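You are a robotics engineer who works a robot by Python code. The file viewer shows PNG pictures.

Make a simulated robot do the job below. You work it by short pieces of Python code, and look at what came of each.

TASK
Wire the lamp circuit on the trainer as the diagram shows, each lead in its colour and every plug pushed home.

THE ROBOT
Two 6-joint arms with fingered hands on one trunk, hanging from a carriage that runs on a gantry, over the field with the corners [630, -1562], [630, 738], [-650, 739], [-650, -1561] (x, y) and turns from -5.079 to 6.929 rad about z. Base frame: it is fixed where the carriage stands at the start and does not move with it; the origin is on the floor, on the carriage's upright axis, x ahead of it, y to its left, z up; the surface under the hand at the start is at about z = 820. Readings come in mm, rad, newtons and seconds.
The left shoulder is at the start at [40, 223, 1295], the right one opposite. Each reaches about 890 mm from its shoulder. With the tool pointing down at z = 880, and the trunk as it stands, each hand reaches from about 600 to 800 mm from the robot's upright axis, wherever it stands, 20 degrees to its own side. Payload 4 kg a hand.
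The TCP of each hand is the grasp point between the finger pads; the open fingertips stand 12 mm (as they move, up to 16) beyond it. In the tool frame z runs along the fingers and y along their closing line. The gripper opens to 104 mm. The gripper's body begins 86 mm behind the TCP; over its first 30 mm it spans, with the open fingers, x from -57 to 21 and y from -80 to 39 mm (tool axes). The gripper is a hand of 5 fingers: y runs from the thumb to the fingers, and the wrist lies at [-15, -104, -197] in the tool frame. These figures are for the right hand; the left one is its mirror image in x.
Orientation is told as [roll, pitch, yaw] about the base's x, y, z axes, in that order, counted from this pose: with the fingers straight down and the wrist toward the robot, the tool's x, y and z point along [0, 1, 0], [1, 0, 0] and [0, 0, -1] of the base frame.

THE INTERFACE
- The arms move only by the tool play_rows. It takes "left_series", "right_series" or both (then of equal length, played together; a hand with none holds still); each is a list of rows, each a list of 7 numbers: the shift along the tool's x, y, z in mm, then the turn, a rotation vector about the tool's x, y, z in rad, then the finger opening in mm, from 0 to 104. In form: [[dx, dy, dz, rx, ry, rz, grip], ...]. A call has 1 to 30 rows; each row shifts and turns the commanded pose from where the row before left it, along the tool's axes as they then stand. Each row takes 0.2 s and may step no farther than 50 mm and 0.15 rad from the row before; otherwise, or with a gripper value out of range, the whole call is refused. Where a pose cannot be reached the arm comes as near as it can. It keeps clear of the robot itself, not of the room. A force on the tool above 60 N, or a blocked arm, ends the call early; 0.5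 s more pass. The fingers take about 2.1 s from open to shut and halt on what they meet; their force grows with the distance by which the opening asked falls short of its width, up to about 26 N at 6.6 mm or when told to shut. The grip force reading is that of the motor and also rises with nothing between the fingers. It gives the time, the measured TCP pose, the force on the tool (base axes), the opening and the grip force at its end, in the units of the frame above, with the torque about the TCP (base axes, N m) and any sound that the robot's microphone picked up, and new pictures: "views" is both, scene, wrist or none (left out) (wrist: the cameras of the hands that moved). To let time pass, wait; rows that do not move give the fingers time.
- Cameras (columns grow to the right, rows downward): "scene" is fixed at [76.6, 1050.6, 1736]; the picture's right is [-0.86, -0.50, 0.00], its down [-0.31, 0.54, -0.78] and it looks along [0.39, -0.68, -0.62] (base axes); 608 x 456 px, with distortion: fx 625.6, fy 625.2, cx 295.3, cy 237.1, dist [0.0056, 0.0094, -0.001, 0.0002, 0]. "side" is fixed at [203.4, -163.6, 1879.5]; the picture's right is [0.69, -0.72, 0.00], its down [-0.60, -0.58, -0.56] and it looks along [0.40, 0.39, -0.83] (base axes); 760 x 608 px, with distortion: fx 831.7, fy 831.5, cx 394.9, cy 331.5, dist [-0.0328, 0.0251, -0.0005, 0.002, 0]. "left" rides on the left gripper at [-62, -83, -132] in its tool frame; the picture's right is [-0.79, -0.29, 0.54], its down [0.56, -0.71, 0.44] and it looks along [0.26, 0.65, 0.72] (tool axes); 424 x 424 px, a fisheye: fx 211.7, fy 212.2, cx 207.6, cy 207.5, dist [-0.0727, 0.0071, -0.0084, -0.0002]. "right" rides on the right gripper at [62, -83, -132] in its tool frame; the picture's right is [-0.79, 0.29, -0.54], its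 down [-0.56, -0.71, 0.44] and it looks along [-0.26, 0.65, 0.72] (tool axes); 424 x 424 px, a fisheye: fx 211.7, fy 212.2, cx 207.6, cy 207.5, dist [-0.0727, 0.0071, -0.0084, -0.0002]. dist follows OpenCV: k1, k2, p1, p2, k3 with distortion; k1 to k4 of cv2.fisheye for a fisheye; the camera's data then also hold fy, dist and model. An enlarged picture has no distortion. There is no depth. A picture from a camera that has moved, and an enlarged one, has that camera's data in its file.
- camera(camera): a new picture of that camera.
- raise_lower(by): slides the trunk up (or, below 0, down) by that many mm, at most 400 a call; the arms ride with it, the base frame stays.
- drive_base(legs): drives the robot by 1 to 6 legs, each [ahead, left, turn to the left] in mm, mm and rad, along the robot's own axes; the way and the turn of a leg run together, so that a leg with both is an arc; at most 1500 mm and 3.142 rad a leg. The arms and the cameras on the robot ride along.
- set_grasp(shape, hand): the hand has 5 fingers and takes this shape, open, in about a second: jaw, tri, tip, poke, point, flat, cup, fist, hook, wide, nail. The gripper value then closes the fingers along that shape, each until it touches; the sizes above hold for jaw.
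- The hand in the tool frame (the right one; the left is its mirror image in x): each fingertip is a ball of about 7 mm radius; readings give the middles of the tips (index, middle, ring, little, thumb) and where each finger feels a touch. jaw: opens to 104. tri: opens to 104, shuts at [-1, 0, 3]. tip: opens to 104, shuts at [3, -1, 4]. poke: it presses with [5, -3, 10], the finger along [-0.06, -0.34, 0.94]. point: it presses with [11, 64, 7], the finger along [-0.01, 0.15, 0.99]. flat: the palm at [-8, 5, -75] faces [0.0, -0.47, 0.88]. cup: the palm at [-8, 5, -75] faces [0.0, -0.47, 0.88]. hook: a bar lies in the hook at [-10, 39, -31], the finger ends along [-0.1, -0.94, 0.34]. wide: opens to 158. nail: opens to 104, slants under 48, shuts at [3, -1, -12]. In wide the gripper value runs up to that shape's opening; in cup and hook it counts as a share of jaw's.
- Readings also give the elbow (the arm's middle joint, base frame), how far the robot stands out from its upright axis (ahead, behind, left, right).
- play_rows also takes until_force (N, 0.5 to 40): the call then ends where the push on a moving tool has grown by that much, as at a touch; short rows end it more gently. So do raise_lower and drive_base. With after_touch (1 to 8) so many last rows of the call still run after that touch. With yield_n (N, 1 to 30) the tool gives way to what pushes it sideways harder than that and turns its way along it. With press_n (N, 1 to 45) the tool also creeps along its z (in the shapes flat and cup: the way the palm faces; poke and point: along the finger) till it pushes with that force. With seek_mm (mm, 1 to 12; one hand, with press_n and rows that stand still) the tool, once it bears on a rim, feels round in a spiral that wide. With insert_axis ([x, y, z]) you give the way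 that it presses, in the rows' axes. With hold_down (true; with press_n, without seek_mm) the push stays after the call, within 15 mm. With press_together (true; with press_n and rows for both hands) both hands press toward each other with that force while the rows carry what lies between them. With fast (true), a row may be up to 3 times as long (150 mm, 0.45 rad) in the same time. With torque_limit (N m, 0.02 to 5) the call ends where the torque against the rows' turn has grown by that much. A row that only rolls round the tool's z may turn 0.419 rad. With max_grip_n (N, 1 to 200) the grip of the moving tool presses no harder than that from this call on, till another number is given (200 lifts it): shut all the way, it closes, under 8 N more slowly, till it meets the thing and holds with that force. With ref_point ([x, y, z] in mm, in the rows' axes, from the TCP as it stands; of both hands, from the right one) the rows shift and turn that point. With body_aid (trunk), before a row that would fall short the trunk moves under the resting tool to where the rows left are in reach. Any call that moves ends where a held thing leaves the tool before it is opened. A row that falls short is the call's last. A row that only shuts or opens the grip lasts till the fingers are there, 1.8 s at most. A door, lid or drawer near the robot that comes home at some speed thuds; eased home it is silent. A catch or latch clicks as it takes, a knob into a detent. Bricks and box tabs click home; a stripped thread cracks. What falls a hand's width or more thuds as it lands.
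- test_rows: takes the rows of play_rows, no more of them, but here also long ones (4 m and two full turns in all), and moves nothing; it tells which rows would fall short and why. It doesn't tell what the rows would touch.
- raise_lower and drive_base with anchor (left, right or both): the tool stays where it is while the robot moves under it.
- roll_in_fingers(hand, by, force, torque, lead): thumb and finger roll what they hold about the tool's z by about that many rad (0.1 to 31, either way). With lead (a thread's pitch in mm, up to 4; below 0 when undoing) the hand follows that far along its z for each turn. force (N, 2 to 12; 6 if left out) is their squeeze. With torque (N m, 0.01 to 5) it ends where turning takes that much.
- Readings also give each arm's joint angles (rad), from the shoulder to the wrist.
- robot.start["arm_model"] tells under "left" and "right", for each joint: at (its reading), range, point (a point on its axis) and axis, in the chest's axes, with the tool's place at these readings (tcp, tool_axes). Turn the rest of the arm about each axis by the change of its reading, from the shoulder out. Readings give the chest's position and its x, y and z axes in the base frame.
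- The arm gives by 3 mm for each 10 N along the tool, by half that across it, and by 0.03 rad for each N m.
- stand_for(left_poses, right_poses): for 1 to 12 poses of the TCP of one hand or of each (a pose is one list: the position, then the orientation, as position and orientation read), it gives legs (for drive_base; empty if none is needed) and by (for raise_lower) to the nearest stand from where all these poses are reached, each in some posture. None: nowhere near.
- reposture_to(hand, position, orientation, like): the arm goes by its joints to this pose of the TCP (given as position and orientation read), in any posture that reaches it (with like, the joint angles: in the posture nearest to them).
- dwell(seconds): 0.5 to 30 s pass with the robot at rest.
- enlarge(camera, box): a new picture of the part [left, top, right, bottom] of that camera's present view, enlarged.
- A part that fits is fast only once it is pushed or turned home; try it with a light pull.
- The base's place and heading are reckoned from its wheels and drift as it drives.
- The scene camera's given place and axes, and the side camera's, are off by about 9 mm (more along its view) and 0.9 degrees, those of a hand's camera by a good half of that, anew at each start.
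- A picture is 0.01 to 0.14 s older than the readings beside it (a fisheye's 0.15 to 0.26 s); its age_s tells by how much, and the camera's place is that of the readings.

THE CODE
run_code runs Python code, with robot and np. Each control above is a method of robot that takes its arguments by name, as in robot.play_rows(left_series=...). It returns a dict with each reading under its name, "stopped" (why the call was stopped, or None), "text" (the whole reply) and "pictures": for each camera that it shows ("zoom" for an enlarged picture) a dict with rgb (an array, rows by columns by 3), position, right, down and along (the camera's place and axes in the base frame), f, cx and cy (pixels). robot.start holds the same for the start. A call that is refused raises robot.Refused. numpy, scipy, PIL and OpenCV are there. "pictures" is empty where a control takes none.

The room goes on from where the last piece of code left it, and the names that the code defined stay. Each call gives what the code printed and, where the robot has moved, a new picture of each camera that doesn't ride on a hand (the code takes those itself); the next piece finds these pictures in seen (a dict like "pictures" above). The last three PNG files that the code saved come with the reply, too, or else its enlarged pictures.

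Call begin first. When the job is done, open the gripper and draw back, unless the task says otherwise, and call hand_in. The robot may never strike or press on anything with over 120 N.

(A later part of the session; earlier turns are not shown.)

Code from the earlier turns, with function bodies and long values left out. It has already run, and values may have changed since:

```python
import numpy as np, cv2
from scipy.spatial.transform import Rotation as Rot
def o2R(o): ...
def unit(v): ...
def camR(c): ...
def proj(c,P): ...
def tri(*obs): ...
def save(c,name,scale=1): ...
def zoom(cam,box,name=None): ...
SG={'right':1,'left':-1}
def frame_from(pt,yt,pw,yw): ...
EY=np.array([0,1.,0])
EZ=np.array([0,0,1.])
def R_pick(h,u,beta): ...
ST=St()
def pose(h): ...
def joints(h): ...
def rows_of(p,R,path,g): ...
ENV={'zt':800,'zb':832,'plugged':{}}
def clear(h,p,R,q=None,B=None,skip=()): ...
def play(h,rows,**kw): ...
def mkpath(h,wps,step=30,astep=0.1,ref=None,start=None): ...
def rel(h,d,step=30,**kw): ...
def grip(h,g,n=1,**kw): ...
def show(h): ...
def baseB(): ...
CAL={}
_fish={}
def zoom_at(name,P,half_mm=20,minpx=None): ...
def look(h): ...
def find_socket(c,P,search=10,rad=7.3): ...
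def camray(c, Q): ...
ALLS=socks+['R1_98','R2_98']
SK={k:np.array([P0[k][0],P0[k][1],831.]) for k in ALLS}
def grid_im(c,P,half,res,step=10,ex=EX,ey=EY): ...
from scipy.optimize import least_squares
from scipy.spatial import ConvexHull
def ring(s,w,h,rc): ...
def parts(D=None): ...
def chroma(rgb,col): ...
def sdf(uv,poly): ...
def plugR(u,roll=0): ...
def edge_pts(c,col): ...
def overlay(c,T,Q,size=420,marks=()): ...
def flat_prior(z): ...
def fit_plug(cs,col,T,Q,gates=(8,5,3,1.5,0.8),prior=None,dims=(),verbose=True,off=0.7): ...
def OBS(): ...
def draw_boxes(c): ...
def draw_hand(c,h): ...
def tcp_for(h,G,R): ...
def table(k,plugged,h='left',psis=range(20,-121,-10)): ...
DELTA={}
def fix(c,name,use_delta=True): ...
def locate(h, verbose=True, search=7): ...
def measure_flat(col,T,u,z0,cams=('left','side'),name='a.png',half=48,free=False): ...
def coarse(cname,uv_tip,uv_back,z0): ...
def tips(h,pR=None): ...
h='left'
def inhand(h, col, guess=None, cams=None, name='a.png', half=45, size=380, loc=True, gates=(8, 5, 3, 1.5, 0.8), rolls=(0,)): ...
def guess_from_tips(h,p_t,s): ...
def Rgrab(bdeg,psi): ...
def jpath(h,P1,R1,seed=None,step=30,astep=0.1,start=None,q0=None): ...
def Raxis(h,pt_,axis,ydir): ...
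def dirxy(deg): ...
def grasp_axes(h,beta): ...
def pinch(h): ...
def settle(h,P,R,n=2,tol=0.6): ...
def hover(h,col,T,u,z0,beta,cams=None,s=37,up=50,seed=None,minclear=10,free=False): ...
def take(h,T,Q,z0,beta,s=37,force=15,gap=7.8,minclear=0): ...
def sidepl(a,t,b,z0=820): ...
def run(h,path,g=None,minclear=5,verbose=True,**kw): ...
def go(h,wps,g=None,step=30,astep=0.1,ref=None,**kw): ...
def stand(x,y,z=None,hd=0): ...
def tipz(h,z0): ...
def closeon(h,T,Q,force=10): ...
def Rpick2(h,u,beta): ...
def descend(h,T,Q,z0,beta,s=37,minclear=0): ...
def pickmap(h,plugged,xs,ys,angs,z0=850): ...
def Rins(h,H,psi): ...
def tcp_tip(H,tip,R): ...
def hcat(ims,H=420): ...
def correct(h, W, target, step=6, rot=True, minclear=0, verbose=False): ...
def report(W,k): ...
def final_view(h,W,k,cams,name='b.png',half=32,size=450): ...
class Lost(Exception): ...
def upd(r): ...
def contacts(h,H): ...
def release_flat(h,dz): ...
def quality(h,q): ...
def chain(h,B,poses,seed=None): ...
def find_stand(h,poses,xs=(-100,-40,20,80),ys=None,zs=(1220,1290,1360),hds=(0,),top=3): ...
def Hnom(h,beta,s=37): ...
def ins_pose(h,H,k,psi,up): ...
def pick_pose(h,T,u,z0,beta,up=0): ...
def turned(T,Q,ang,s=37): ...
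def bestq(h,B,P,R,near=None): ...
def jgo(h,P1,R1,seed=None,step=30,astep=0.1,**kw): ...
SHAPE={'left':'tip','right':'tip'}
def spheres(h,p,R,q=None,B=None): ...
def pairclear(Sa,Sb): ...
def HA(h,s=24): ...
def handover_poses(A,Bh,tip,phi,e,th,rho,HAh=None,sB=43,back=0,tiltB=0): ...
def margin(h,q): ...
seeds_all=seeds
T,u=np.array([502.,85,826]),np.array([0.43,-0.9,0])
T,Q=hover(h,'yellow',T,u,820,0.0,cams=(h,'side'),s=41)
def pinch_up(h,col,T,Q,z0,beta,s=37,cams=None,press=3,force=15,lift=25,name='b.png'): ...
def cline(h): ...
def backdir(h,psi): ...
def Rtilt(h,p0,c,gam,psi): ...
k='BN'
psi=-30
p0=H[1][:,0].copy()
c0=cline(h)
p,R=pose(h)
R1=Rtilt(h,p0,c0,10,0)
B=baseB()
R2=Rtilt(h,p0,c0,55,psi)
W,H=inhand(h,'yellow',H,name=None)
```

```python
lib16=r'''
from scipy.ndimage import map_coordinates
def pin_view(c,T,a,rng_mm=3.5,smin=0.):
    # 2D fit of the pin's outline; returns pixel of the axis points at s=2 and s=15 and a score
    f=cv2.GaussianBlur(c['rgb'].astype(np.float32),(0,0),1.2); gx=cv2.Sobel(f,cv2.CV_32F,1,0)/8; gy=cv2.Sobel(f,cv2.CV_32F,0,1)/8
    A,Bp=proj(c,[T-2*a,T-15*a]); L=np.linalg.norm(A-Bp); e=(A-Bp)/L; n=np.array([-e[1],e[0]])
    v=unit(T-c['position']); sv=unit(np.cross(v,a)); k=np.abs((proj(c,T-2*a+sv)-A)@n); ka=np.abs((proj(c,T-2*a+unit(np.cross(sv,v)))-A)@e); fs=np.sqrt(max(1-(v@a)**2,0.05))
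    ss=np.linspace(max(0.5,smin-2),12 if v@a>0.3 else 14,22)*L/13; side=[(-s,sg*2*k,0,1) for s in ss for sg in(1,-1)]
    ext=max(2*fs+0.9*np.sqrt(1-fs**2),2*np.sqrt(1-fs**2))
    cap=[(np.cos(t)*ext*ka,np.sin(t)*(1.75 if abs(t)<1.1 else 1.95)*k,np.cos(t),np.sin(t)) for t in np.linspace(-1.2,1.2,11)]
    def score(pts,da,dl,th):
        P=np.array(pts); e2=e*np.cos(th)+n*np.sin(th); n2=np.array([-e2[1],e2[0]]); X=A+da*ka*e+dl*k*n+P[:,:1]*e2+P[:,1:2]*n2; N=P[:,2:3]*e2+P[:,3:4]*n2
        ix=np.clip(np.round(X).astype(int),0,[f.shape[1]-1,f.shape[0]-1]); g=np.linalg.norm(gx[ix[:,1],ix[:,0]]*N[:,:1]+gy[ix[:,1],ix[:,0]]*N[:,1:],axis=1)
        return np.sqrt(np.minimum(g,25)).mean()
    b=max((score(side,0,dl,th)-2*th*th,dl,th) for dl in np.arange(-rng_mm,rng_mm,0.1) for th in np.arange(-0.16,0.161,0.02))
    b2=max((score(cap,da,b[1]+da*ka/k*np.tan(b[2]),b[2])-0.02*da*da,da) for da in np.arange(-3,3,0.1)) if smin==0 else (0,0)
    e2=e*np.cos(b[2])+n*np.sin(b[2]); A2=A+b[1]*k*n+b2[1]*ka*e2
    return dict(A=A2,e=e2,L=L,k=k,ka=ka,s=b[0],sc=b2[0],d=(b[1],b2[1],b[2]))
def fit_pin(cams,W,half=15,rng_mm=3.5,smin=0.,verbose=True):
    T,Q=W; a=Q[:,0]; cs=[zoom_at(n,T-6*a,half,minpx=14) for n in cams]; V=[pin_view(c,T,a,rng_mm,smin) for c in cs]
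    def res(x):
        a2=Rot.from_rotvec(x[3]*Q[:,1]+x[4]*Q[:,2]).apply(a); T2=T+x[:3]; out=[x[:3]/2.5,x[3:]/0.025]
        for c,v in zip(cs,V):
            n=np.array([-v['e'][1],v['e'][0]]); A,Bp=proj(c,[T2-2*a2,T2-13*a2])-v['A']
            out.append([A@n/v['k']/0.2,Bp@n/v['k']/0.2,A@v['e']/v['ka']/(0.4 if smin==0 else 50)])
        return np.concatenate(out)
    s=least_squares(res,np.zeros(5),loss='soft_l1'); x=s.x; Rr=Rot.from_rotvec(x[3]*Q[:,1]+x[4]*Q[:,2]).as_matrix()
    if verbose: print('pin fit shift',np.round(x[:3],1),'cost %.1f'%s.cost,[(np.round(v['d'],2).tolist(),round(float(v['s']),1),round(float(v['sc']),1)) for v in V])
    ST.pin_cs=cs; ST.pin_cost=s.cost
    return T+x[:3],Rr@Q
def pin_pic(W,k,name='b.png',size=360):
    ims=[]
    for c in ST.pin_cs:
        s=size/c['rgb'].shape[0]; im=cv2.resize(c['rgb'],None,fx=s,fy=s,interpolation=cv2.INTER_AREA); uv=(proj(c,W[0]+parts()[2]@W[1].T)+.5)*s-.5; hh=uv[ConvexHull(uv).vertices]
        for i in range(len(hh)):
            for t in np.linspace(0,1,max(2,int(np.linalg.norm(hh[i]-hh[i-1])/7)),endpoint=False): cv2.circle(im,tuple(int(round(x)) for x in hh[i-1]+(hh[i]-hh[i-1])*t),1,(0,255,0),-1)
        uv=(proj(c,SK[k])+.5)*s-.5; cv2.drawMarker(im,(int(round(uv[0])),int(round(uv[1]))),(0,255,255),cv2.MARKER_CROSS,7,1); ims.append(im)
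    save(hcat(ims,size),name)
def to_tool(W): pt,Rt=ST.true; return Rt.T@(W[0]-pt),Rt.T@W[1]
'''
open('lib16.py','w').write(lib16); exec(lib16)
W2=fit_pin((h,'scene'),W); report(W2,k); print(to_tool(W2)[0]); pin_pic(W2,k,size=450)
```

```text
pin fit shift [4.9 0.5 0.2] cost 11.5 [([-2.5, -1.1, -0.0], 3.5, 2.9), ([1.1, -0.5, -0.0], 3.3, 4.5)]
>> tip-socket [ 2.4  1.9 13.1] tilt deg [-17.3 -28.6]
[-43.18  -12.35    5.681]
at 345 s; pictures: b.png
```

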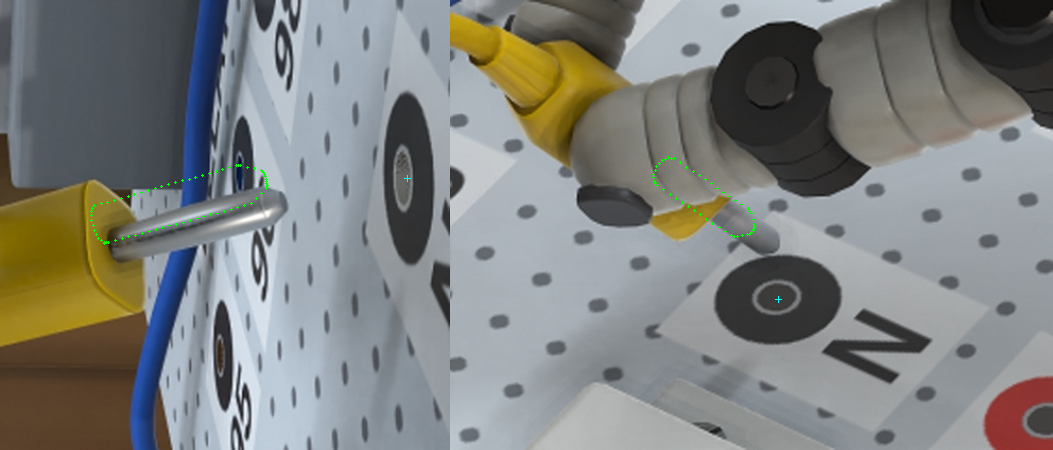

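```python
def click_tip(W,pts,size,cs=None):
    # pts: pixel of the middle of the pin's round end (2 mm from the very tip) in each tile of the last pin picture, columns counted over the whole strip
    cs=cs or ST.pin_cs; obs=[]; x0=0
    for c,pnt in zip(cs,pts):
        s=size/c['rgb'].shape[0]
        if pnt is not None: obs.append((c,((pnt[0]-x0+.5)/s-.5,(pnt[1]+.5)/s-.5)))
        x0+=int(c['rgb'].shape[1]*s)
    X,e=tri(*obs); T=X+2*W[1][:,0]; print('clicked tip shift',np.round(T-W[0],1),'miss',np.round(e,2)); return T,W[1]
def pin_shots(cams,W,k,half=16,size=400,name='b.png'):
    ST.pin_cs=[zoom_at(n,W[0]+[0,0,2],half,minpx=14) for n in cams]; pin_pic(W,k,name,size)
def retrack(H):
    c,pt,Rt=locate(h); ST.true=(pt,Rt); return pt+Rt@H[0],Rt@H[1]
W=click_tip(W,[(270,207),(764,238)],450); report(W,k); H=to_tool(W); print(H[0])
Cb=W[0]-2*W[1][:,0]; d=SK[k]+[0,0,5]-Cb; rel(h,d,step=3); upd(robot.dwell(seconds=0.5))
W=retrack(H); print('ball-socket',W[0]-2*W[1][:,0]-SK[k]); pin_shots((h,'scene'),W,k)
```

```text
clicked tip shift [ 1.2  0.3 -1.4] miss [0.36 0.36]
>> tip-socket [-1.3  1.7 11.5] tilt deg [-16.7 -28.8]
[-44.453 -16.054   4.607]
locate n 6 cost 1.5 tcp err [-0.6  0.4 -1. ] rot [ 1.2  0.4 -1. ]
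ball-socket [-0.855 -0.249  3.023]
at 346 s; pictures: scene, side, b.png
```

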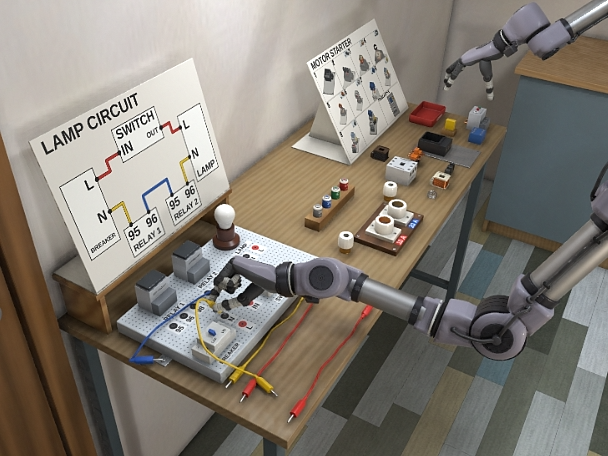

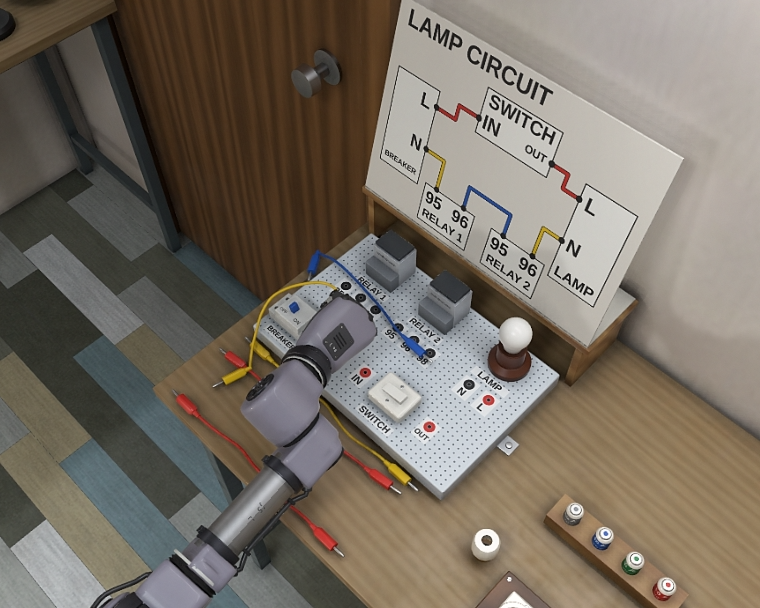

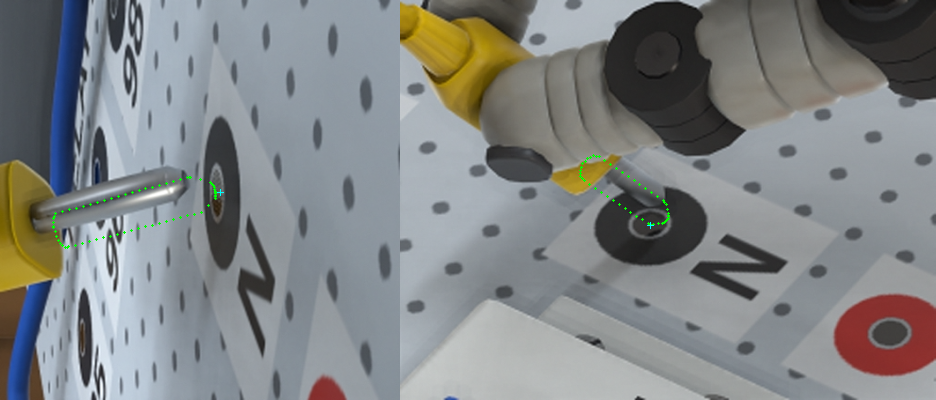

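```python
for nm,c,(p,R) in [('start',robot.start['pictures']['left'],(np.array(robot.start['left_position']),o2R(robot.start['left_orientation']))),('now',_fish['left'],pose('left'))]:
    print(nm,R.T@(c['position']-p),(camR(c)@R).round(4).tolist())
c=robot.start['pictures']['right']; p=np.array(robot.start['right_position']); R=o2R(robot.start['right_orientation']); print(R.T@(c['position']-p),(camR(c)@R).round(4).tolist())
show(h); print(robot.camera(camera='left').keys())
```

```text
start [ -59.482  -82.371 -130.718] [[-0.7898, -0.2854, 0.5429], [0.5558, -0.7073, 0.4368], [0.2594, 0.6467, 0.7173]]
now [ -61.702  -82.356 -133.31 ] [[-0.7878, -0.2899, 0.5434], [0.5591, -0.7067, 0.4335], [0.2584, 0.6454, 0.7189]]
[  61.6  -80.8 -131.7] [[-0.7884, 0.2902, -0.5424], [-0.5591, -0.7058, 0.435], [-0.2566, 0.6462, 0.7187]]
left [646.4, 364.1, 894.8] [0.97, -0.319, -0.402] F [0.17, -0.63, -0.28] w 9.8 gf 15.2 tips [-5.7, 9.5, 3.0] [1.0, -10.6, 2.3] [('left_touch', [[-5.0, 5.5, 3.0], None, None, None, [-1.0, -4.7, 3.3]])]
dict_keys(['stopped', 'text', 'taken', 'pictures'])
at 346 s; pictures: none, as the robot has not moved
```

```python
lib17=r'''
def _orth(M): u,s,vt=np.linalg.svd(np.array(M)); return u@vt
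MOUNT={'left':(np.array([-61.5,-82.6,-132.]),_orth([[-0.7887,-0.2885,0.543],[0.558,-0.7066,0.4351],[0.2581,0.6461,0.7183]])),
       'right':(np.array([61.5,-82.6,-132.]),_orth([[-0.7887,0.2885,-0.543],[-0.558,-0.7066,0.4351],[-0.2581,0.6461,0.7183]]))}
def locate(h,verbose=True,search=7):
    DELTA.pop(h,None); c0=look(h); obs=[]
    for k in ALLS:
        if k in ENV['plugged'] or camray(c0,SK[k])[2]<0.55: continue
        c=zoom_at(h,SK[k],search+14)
        if c is None: continue
        Q,sc,e,r,im=find_socket(c,SK[k],search)
        if sc>0.85 and e<0.15: obs.append((k,camray(c,Q)))
    raw=_fish[h]; M=camR(raw); pos=np.array(raw['position'])
    def res(x):
        c=CAL[h]+x; out=[x/np.r_[[.002]*3,[1.]*3]]
        for k,d in obs:
            v=Rot.from_rotvec(c[:3]).apply(M@(SK[k]-pos)-c[3:]); out.append((v-d*np.linalg.norm(v))/0.08)
        return np.concatenate(out)
    s=least_squares(res,np.zeros(6),x_scale=np.r_[[.003]*3,[1.]*3]); DELTA[h]=s.x; c1=fix(raw,h)
    Rc=M.T@MOUNT[h][1]; pc=pos-Rc@MOUNT[h][0]; A=camR(c1).T@camR(c0); pt=c1['position']+A@(pc-c0['position']); Rt=A@Rc; p,R=pose(h)
    if verbose: print('locate n',len(obs),'cost %.1f'%s.cost,'cam err',np.round(pt-pc,1),'tcp err',np.round(pt-p,1))
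    ST.err=pt-p; ST.true=(pt,Rt)
    return c1,pt,Rt
def rows_true(h,wps,step=3,astep=0.04,g=None,start=None):
    st=start or ST.true; path=mkpath(h,wps,step,astep,start=st); return rows_of(*st,path,ST.grip[h] if g is None else g),path
'''
open('lib17.py','w').write(lib17); exec(lib17)
locate(h)
W=click_tip(W,[(172,183),(651,197)],400); H=to_tool(W); print(H[0]); Cb=W[0]-2*W[1][:,0]; print('ball-socket',Cb-SK[k])
d=SK[k]+[0,0,3]-Cb; rel(h,d,step=3); upd(robot.dwell(seconds=0.5)); W=retrack(H); print('ball-socket',W[0]-2*W[1][:,0]-SK[k]); show(h)
r=rel(h,[0,0,-5],step=0.5,until_force=1.5); upd(robot.dwell(seconds=0.5)); show(h)
W=retrack(H); print('ball-socket',W[0]-2*W[1][:,0]-SK[k]); pin_shots((h,'scene'),W,k)
```

```text
locate n 6 cost 1.7 cam err [-0.7  0.4 -1. ] tcp err [-1.2 -0.6 -0.4]
clicked tip shift [ 1.1 -0.6  2.1] miss [0.15 0.15]
[-43.086 -14.318   4.842]
ball-socket [ 0.218 -0.835  5.113]
locate n 5 cost 1.3 cam err [0.4 1.1 0.3] tcp err [-0.7  0.9  0.8]
ball-socket [-0.54   0.228  3.336]
left [645.2, 363.6, 891.9] [0.97, -0.319, -0.402] F [-0.36, 0.03, -0.01] w 9.8 gf 15.4 tips [-5.7, 9.5, 3.0] [1.0, -10.6, 2.3] [('left_touch', [[-5.3, 6.6, 2.6], None, None, None, [-1.2, -5.5, 3.5]])]
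STOPPED: stopped in row 10 (left hand): the force on the tool changed by as much as was asked; the commanded pose now lies on the row's line, as far along as the tool got
left [645.1, 365.8, 889.1] [0.97, -0.318, -0.402] F [0.12, 0.04, 1.17] w 9.8 gf 15.5 tips [-5.7, 9.5, 3.0] [2.0, -10.2, 1.5] [('left_touch', [[-5.1, 6.1, 3.2], None, None, None, [0.3, -5.0, 2.5]])]
locate n 4 cost 1.8 cam err [1.2 0.4 0.6] tcp err [ 0.1 -0.6 -0.1]
ball-socket [ 0.147  0.867 -0.315]
at 351 s; pictures: scene, side, b.png
```

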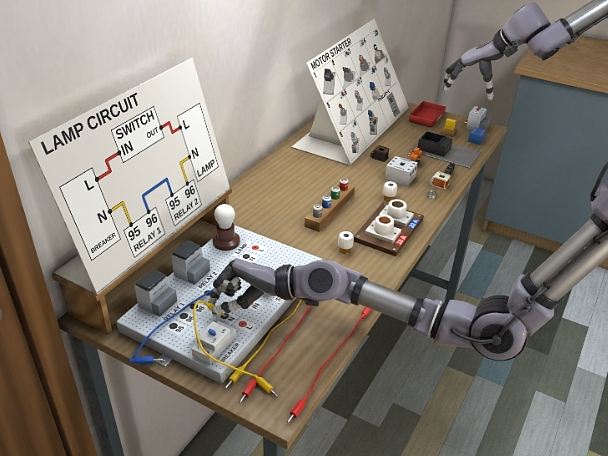

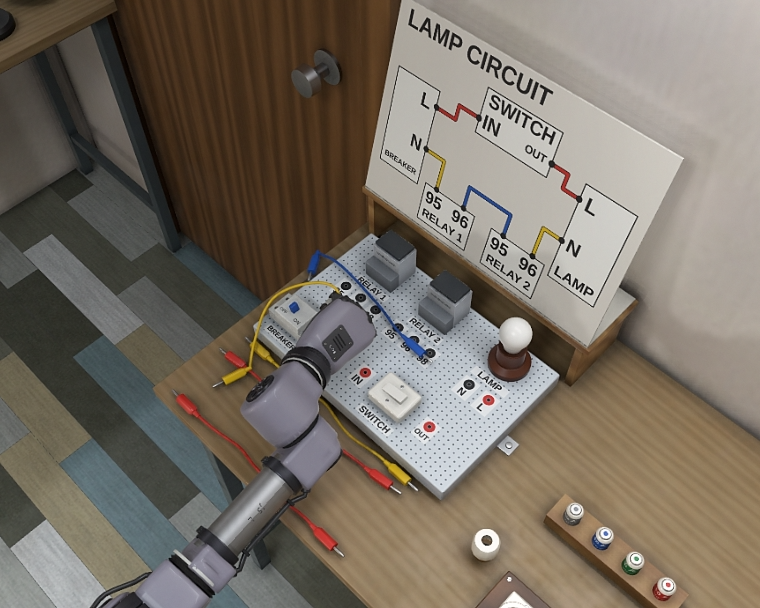

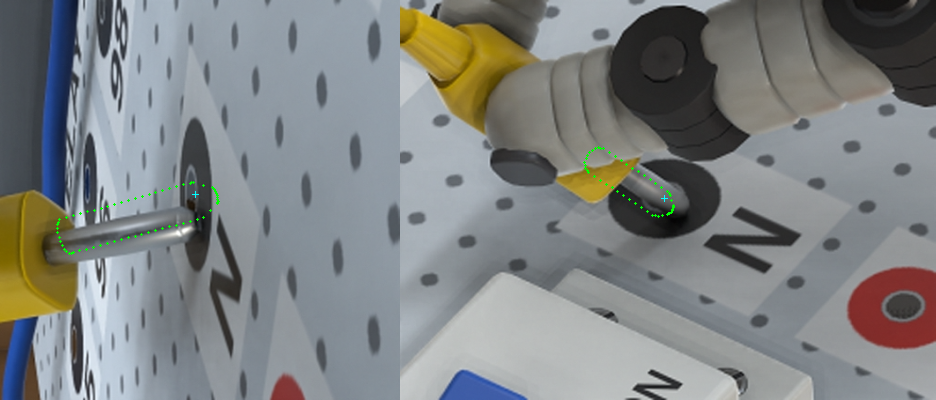

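```python
Wc=click_tip(W,[(183,223),(674,204)],400); print('ball-socket',Wc[0]-2*Wc[1][:,0]-SK[k])
rel(h,[1.5,2.5,5],step=2); upd(robot.dwell(seconds=0.5))
W,H=inhand(h,'yellow',H,name=None,cams=(h,'scene')); contacts(h,H); print('ball-socket',W[0]-2*W[1][:,0]-SK[k]); pin_shots((h,'scene'),W,k)
```

```text
clicked tip shift [-3.2  0.8  2. ] miss [0.07 0.07]
ball-socket [-3.07   1.632  1.685]
locate n 6 cost 0.9 cam err [ 0.6  0.1 -0.2] tcp err [0.2 0.1 0.1]
fit tip [636.8 346.2 856.8] axis [-0.242 -0.573 -0.783] n [66, 54] rms [0.36, 0.49] off [-0.1 -0.  -0.   0.1] 
in tool: tip [-41.8 -12.    0.6] axis [-0.966 -0.243 -0.094] grip at s=39.9 off axis 2.8 world tip [636.8 346.2 856.8] [-0.242 -0.573 -0.783]
plug frame:  index c[-40.3  12.1  -0.9] t[-39.7   8.5  -0.5] thumb c[-39.5  -7.6   4.1] t[-40.1  -2.5   1.4] gf 14.9
ball-socket [1.214 0.027 8.316]
at 352 s; pictures: scene, side, b.png
```

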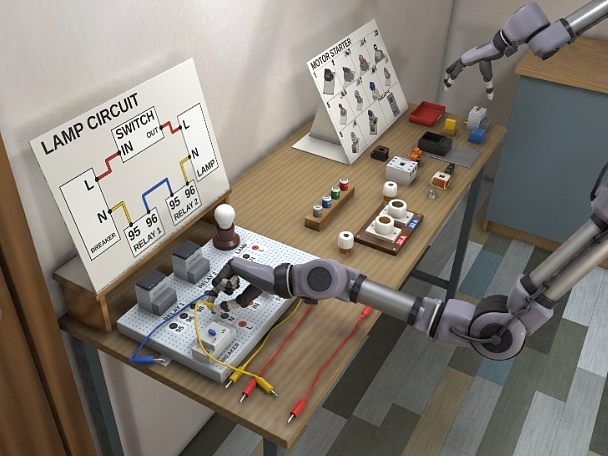

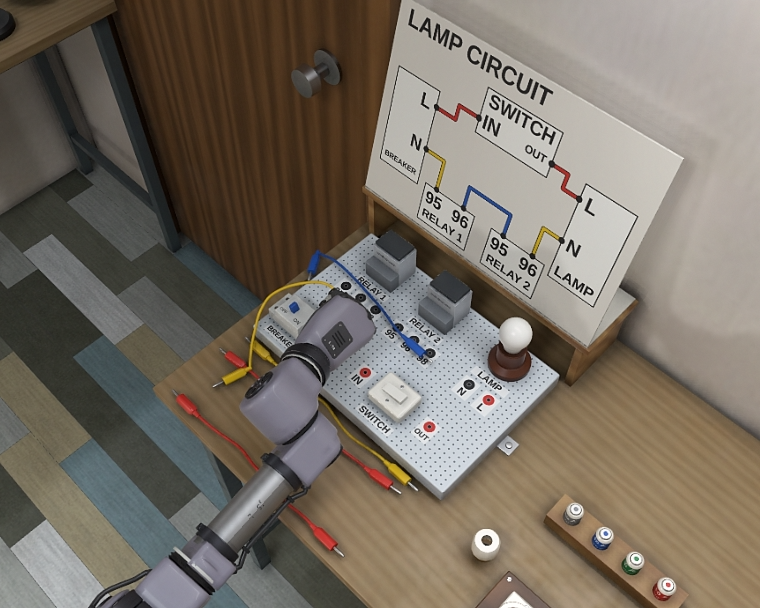

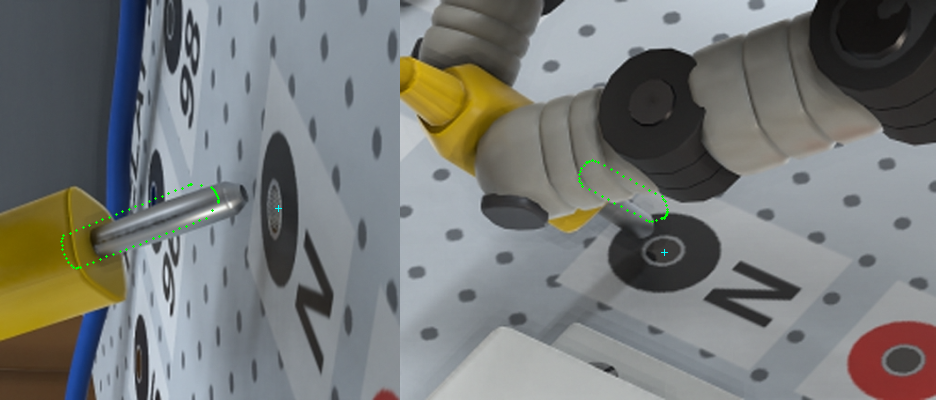

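```python
W=click_tip(W,[(231,200),(643,225)],400); H=to_tool(W); print(H[0]); Cb=W[0]-2*W[1][:,0]; print('ball-socket',Cb-SK[k])
rel(h,SK[k]+[0,0,3.2]-Cb,step=3); upd(robot.dwell(seconds=0.5)); W=retrack(H); Cb=W[0]-2*W[1][:,0]; print('ball-socket',Cb-SK[k])
def tiles(cams,P,half=9,size=260): return [cv2.resize(zoom_at(n,P,half,minpx=8)['rgb'],(size,size),interpolation=cv2.INTER_AREA) for n in cams]
rowsim=[tiles((h,'scene'),SK[k]+[0,0,2])]
for i in range(3):
    d=(SK[k]-Cb)*[1,1,0]*(1 if i==0 else 0)+[0,0,-1.1]
    rel(h,d); upd(robot.dwell(seconds=0.5)); W=retrack(H); Cb=W[0]-2*W[1][:,0]; print('ball-socket',Cb-SK[k],ST.r[h+'_mean force'])
    rowsim.append(tiles((h,'scene'),SK[k]+[0,0,2]))
save(np.hstack([np.vstack(r) for r in rowsim]),'b.png')
```

```text
clicked tip shift [ 1.7  0.7 -3.9] miss [0.15 0.15]
[-44.397 -12.015   3.968]
ball-socket [2.902 0.727 4.432]
locate n 5 cost 1.1 cam err [ 0.8 -0.8  0.3] tcp err [-0.9 -0.4  0.1]
ball-socket [-0.854 -0.069  3.335]
locate n 4 cost 0.4 cam err [-0.4 -0.4  0.1] tcp err [-0.2 -0.4  0.1]
ball-socket [0.046 0.51  2.195] [-0.04, 0.26, 0.11]
locate n 4 cost 0.4 cam err [-0.1 -0.3  0.3] tcp err [-0.5 -0.3 -0.1]
ball-socket [ 0.543 -0.507  1.097] [-0.09, -0.08, -0.35]
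locate n 3 cost 0.5 cam err [-0.   0.8  0.4] tcp err [-1.6  0.4  1.2]
ball-socket [ 1.411 -1.168 -0.282] [0.6, 0.16, 0.77]
at 357 s; pictures: scene, side, b.png
```

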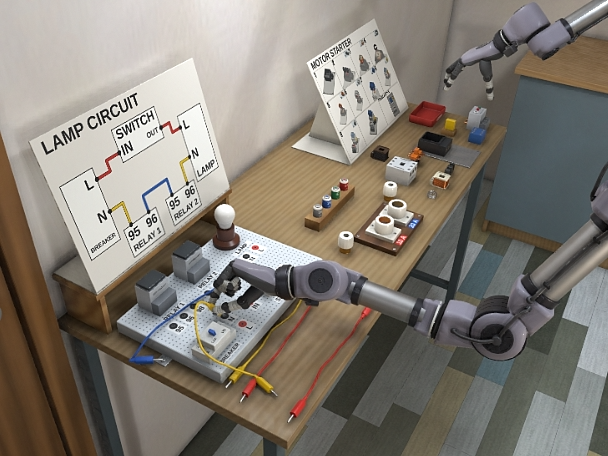

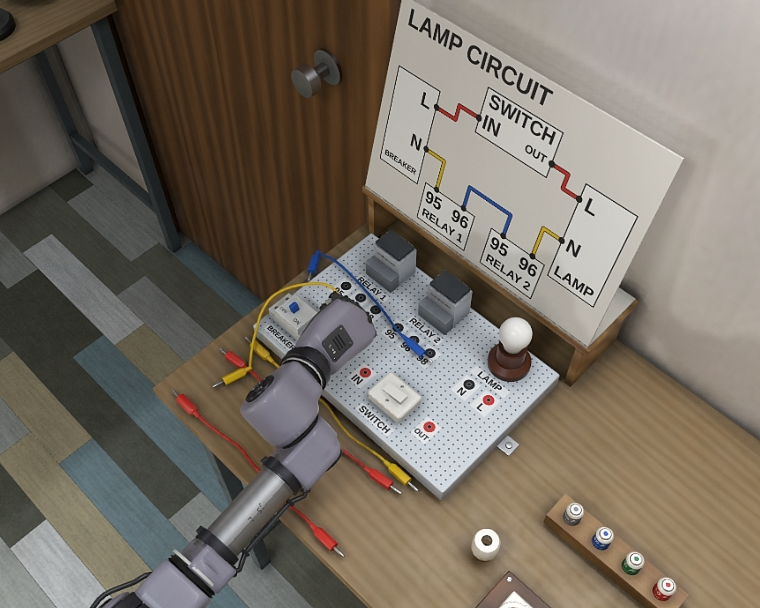

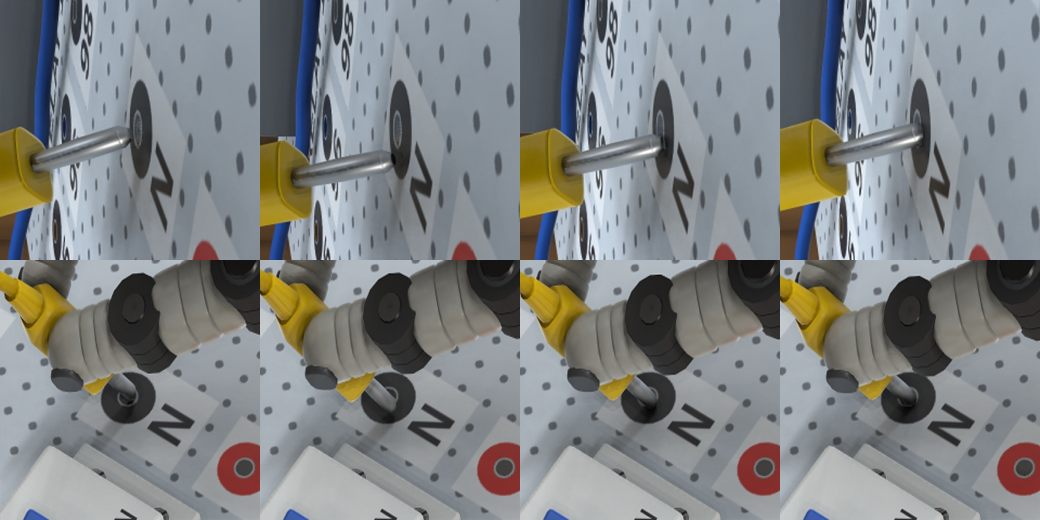

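```python
pt,Rt=ST.true; a0=Rt@H[1][:,0]; G0=pt+Rt@(H[0]-44*H[1][:,0]); print('G-socket',G0-SK[k],a0)
bk=unit([a0[0],a0[1],0]); i0=np.arcsin(-a0[2]); L=np.linalg.norm(G0-SK[k]); print(np.degrees(i0),L)
def Garc(i,L): return L*(-np.cos(i)*bk+np.sin(i)*EZ)
rowsim=[]; prev=Garc(i0,L)
for di,dl in((0,1.2),(6,1.8),(12,2.4),(20,3.0)):
    g=Garc(i0+np.radians(di),L-dl); rel(h,g-prev,step=1.5); prev=g; upd(robot.dwell(seconds=0.5)); print(di,ST.r[h+'_mean force'],ST.r[h+'_finger_force'])
    DELTA.pop(h,None); look(h); rowsim.append(tiles((h,'scene'),SK[k]+[0,0,8]))
    if np.linalg.norm(ST.r[h+'_mean force'])>6: break
save(np.hstack([np.vstack(r) for r in rowsim]),'b.png')
```

```text
G-socket [11.595 22.936 32.57 ] [-0.242 -0.574 -0.782]
51.462951764294495 41.48884384306837
0 [1.2, 1.21, 2.89] 15.0
6 [1.18, 0.94, 2.22] 15.3
12 [0.79, 1.49, 1.14] 14.8
20 [0.89, 1.79, 1.25] 14.9
at 363 s; pictures: scene, side, b.png
```

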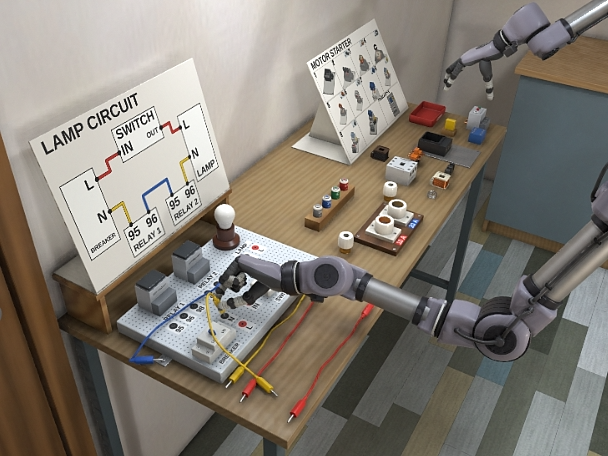

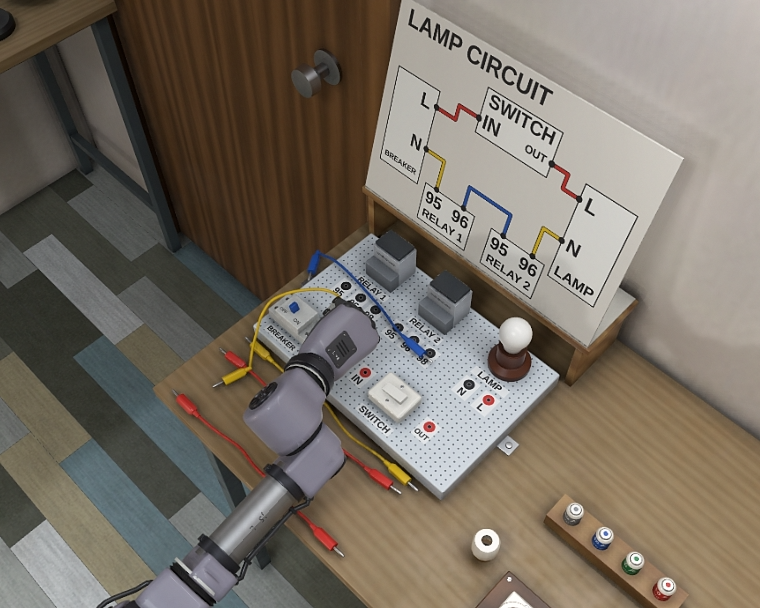

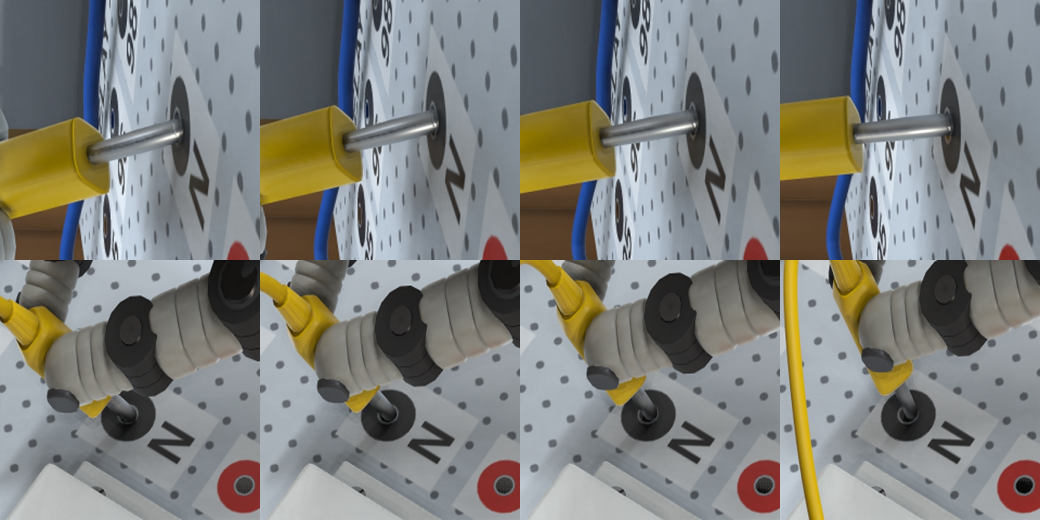

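```python
rowsim=[]
for di,dl in((26,3.8),(32,4.8),(38.5,6.0)):
    g=Garc(i0+np.radians(di),L-dl); rel(h,g-prev,step=1.5); prev=g; upd(robot.dwell(seconds=0.5)); print(di,ST.r[h+'_mean force'],ST.r[h+'_finger_force'])
    DELTA.pop(h,None); look(h); rowsim.append(tiles((h,'scene'),SK[k]+[0,0,12]))
    if np.linalg.norm(ST.r[h+'_mean force'])>6: break
save(np.hstack([np.vstack(r) for r in rowsim]),'b.png')
c,pt,Rt=locate(h); f=np.array(ST.r[h+'_fingertips']); print('pinch-socket',pt+Rt@(f[0]+f[4])/2-SK[k],'G-socket',pt+Rt@(H[0]-44*H[1][:,0])-SK[k]); show(h)
print(clear(h,pt-[0,0,12],Rt,joints(h),baseB())[:4])
```

```text
26 [1.39, 1.59, 3.56] 15.3
32 [0.29, 0.87, 0.39] 15.2
38.5 [-0.34, 1.46, -0.18] 15.5
locate n 6 cost 1.4 cam err [0.4 0.5 0.1] tcp err [-0.7  0.5  0.4]
pinch-socket [-1.309 -4.785 38.198] G-socket [ 0.32  -0.123 35.877]
left [634.4, 341.7, 891.8] [0.981, -0.31, -0.405] F [-0.34, 1.46, -0.18] w 9.7 gf 15.5 tips [-5.7, 9.5, 3.0] [-0.1, -10.1, 2.7] [('left_touch', [[-4.6, 5.8, 3.6], None, None, None, [-1.9, -6.3, 3.2]])]
[(15.9, 'board', 'h7'), (26.0, 'breakerb', 'h7'), (36.5, 'table', 'h28'), (37.1, 'switch', 'h4')]
at 367 s; pictures: scene, side, b.png
```

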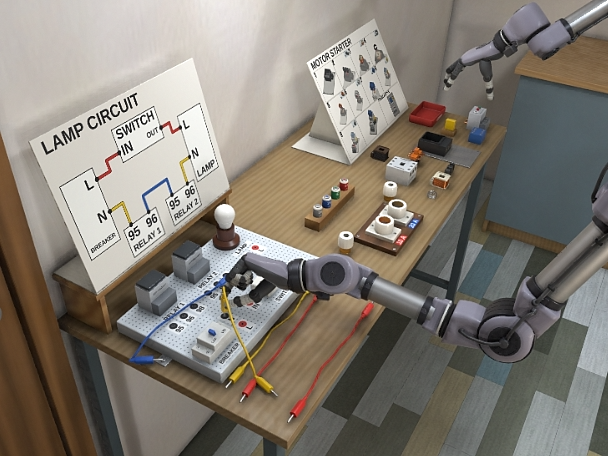

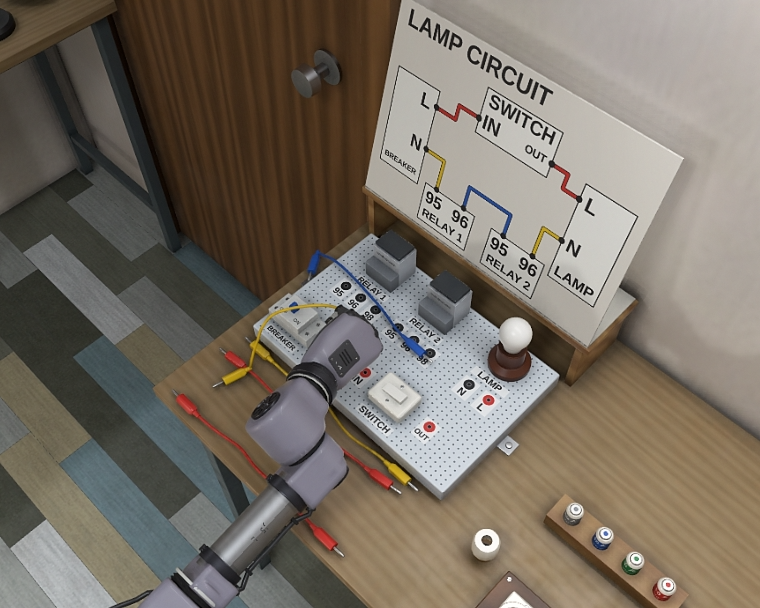

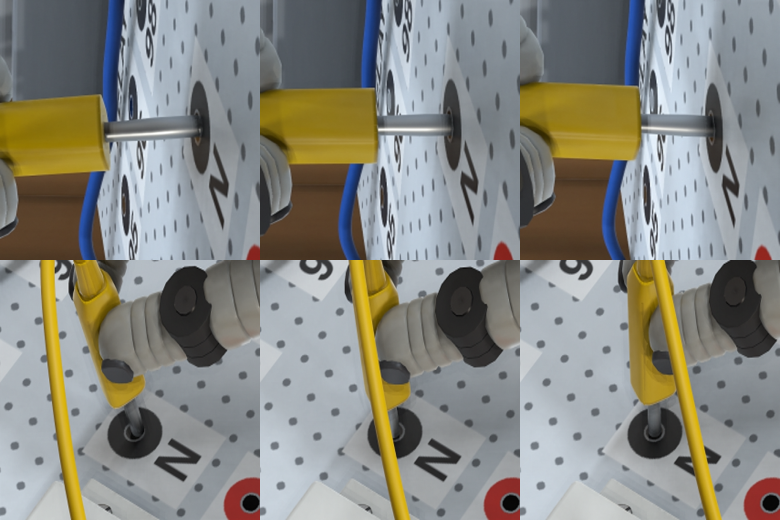

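```python
rowsim=[]
for i in range(10):
    r=play(h,[[*[float(x) for x in pose(h)[1].T@np.array([0,0,-1.8])],0,0,0,0]]+[[0,0,0,0,0,0,0]]*3)
    F=r.get(h+'_mean force'); print(i,round(r[h+'_position'][2],1),F,r[h+'_finger_force'])
    if i%3==2 or F[2]>12: DELTA.pop(h,None); look(h); rowsim.append(tiles((h,'scene'),SK[k]+[0,0,12]))
    if F[2]>12: break
save(np.hstack([np.vstack(r) for r in rowsim]),'b.png'); show(h)
```

```text
0 889.7 [-0.36, 1.19, 2.32] 15.3
1 888.0 [-0.25, 0.61, 3.46] 15.4
2 887.3 [0.11, 0.78, 2.85] 15.2
3 886.9 [-0.79, 1.38, 3.22] 15.0
4 883.4 [-0.69, 1.47, 3.58] 15.3
5 883.1 [-1.64, 1.33, 6.16] 15.2
6 882.7 [-1.41, 1.27, 7.95] 15.3
7 883.1 [-2.45, 1.95, 9.68] 15.1
8 881.1 [-3.15, 1.2, 11.45] 15.1
9 881.4 [-3.8, 1.5, 13.61] 14.6
left [634.5, 343.3, 881.4] [0.988, -0.315, -0.409] F [-3.8, 1.5, 13.61] w 10.2 gf 14.6 tips [-5.7, 9.5, 3.0] [2.5, -9.3, 2.0] [('left_touch', [[-4.8, 5.7, 2.8], None, None, None, [0.2, -5.5, 2.2]])]
at 377 s; pictures: scene, side, b.png
```

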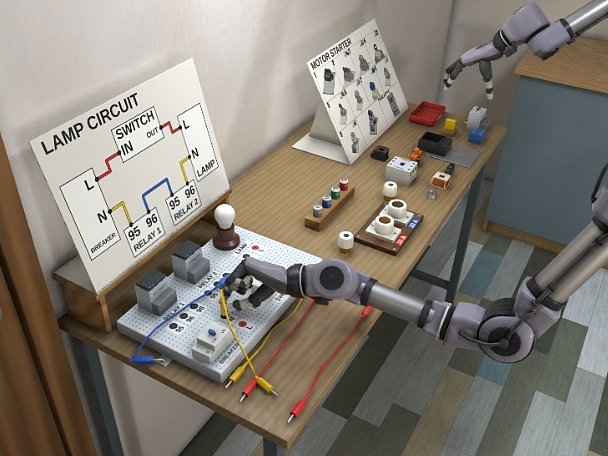

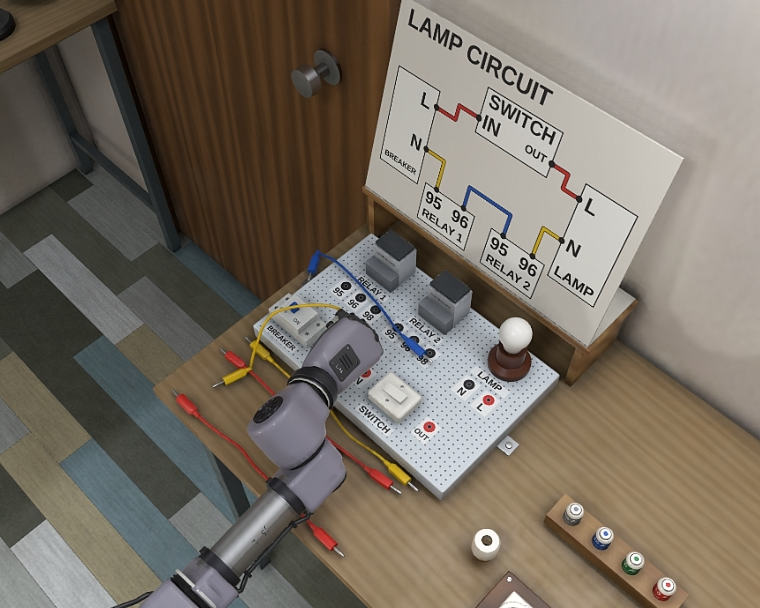

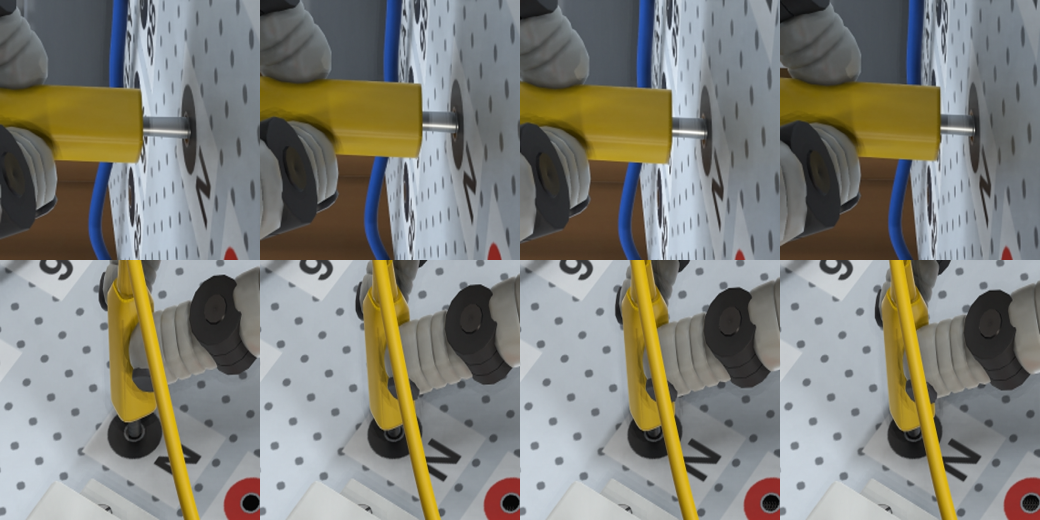

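```python
def step(h,d,n=3):
    r=play(h,[[*[float(x) for x in pose(h)[1].T@np.array(d,float)],0,0,0,ST.grip[h]]]+[[0,0,0,0,0,0,ST.grip[h]]]*n); return np.array(r[h+'_mean force'])
F=np.array(ST.r[h+'_mean force']); rowsim=[]
for i in range(6):
    F=step(h,[np.clip(0.5*F[0],-1.2,1.2),np.clip(0.5*F[1],-1.2,1.2),0 if i<3 else -1.5]); print(i,ST.r[h+'_position'],F,ST.r[h+'_finger_force'])
    if i in(2,5) or F[2]>18: DELTA.pop(h,None); look(h); rowsim.append(tiles((h,'scene'),SK[k]+[0,0,12]))
    if F[2]>18: break
save(np.hstack([np.hstack(r) for r in rowsim]),'b.png'); show(h)
```

```text
0 [635.0, 343.0, 879.3] [-2.69  1.18 11.73] 15.0
1 [634.2, 343.5, 878.4] [-1.26  0.78 10.99] 14.9
2 [633.6, 342.3, 879.7] [-0.99  1.02 10.25] 14.9
3 [632.2, 344.0, 878.8] [-0.68 -0.1  11.49] 15.0
heard snap
4 [632.1, 344.3, 875.5] [-0.12  0.75  9.21] 15.5
5 [632.9, 344.4, 874.9] [-0.56  0.36 10.58] 14.7
left [632.9, 344.4, 874.9] [0.986, -0.318, -0.409] F [-0.56, 0.36, 10.58] w 10.7 gf 14.7 tips [-6.4, 11.0, 3.8] [0.2, -8.9, 2.3] [('left_touch', [[-5.2, 7.0, 2.5], None, None, None, [-2.1, -3.7, 1.6]])]
at 382 s; pictures: scene, side, b.png
```

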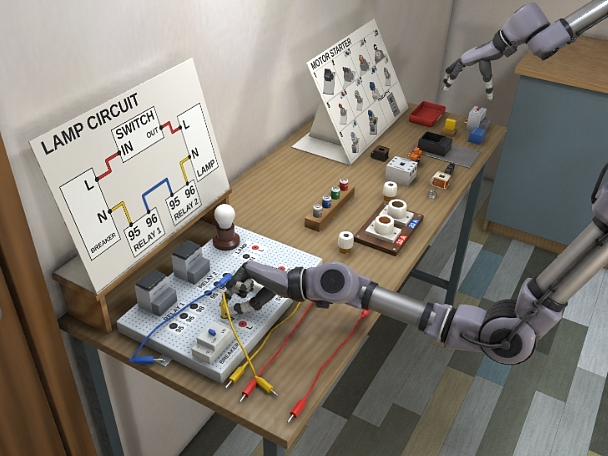

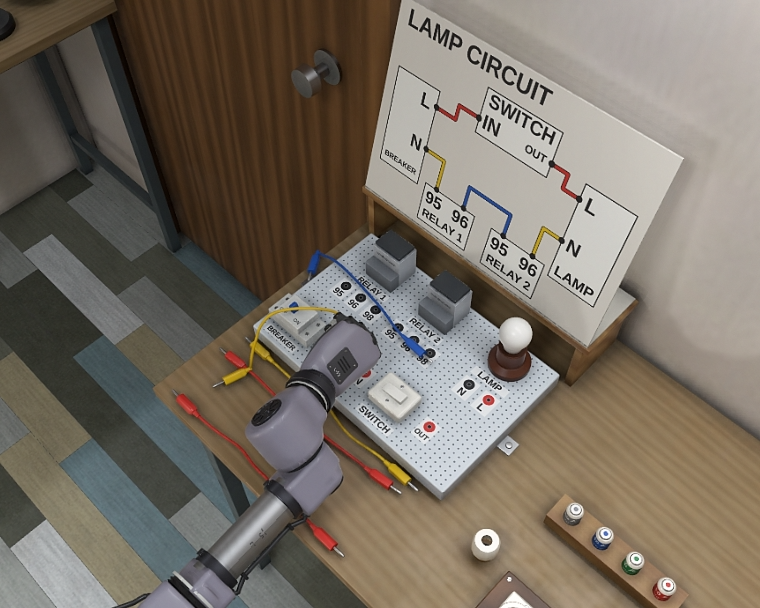

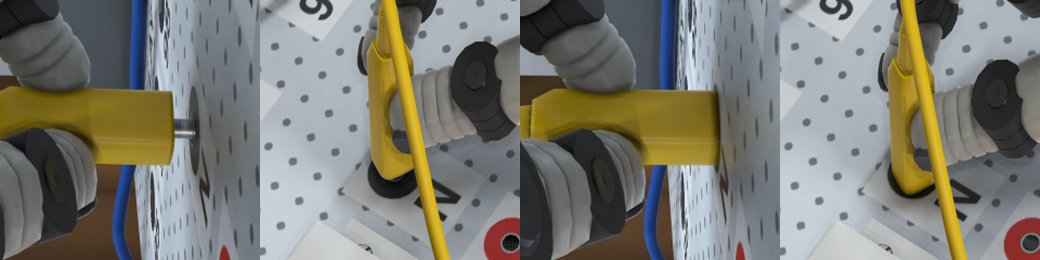

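```python
def pulltest(h,target=-3):
    F=np.array(ST.r.get(h+'_mean force',ST.r[h+'_contact_force']))
    for i in range(8):
        F=step(h,[np.clip(0.3*F[0],-1,1),np.clip(0.3*F[1],-1,1),np.clip(0.5*(F[2]-target)+0.3,0.5,3)])
        if F[2]<target+0.5: break
    print('pull',F); DELTA.pop(h,None); look(h); t=tiles((h,),ST.cur+[0,0,12]); step(h,[0,0,-1.5]); return t
def letgo(h,psi,g=28):
    ST.allow_loss=True; grip(h,g); ST.allow_loss=False
    p,R=pose(h); b=backdir(h,psi); go(h,[(p+b*25+[0,0,8],R),(p+b*45+[0,0,60],R)],step=8,minclear=-3,verbose=False)
ST.cur=SK[k]; t=pulltest(h); letgo(h,psi); ENV['plugged']['BN']=SK['BN']
p,R=pose(h); jgo(h,[560,380,1060],R_pick(h,-EY,np.radians(20)))
save(hcat([t[0],zoom('side',[200,230,470,450])['rgb']],520),'a.png'); save(zoom('scene',[110,230,330,430]),'b.png')
```

```text
pull [ 2.5  -0.94 -3.63]
check: fails 0 margin 0.44 jump 0.13 clear (20.5, 'plugBN', 'h0') q [ 0.74  0.86  1.41  1.13 -1.57  0.09]
at 394 s; pictures: scene, side, a.png, b.png
```

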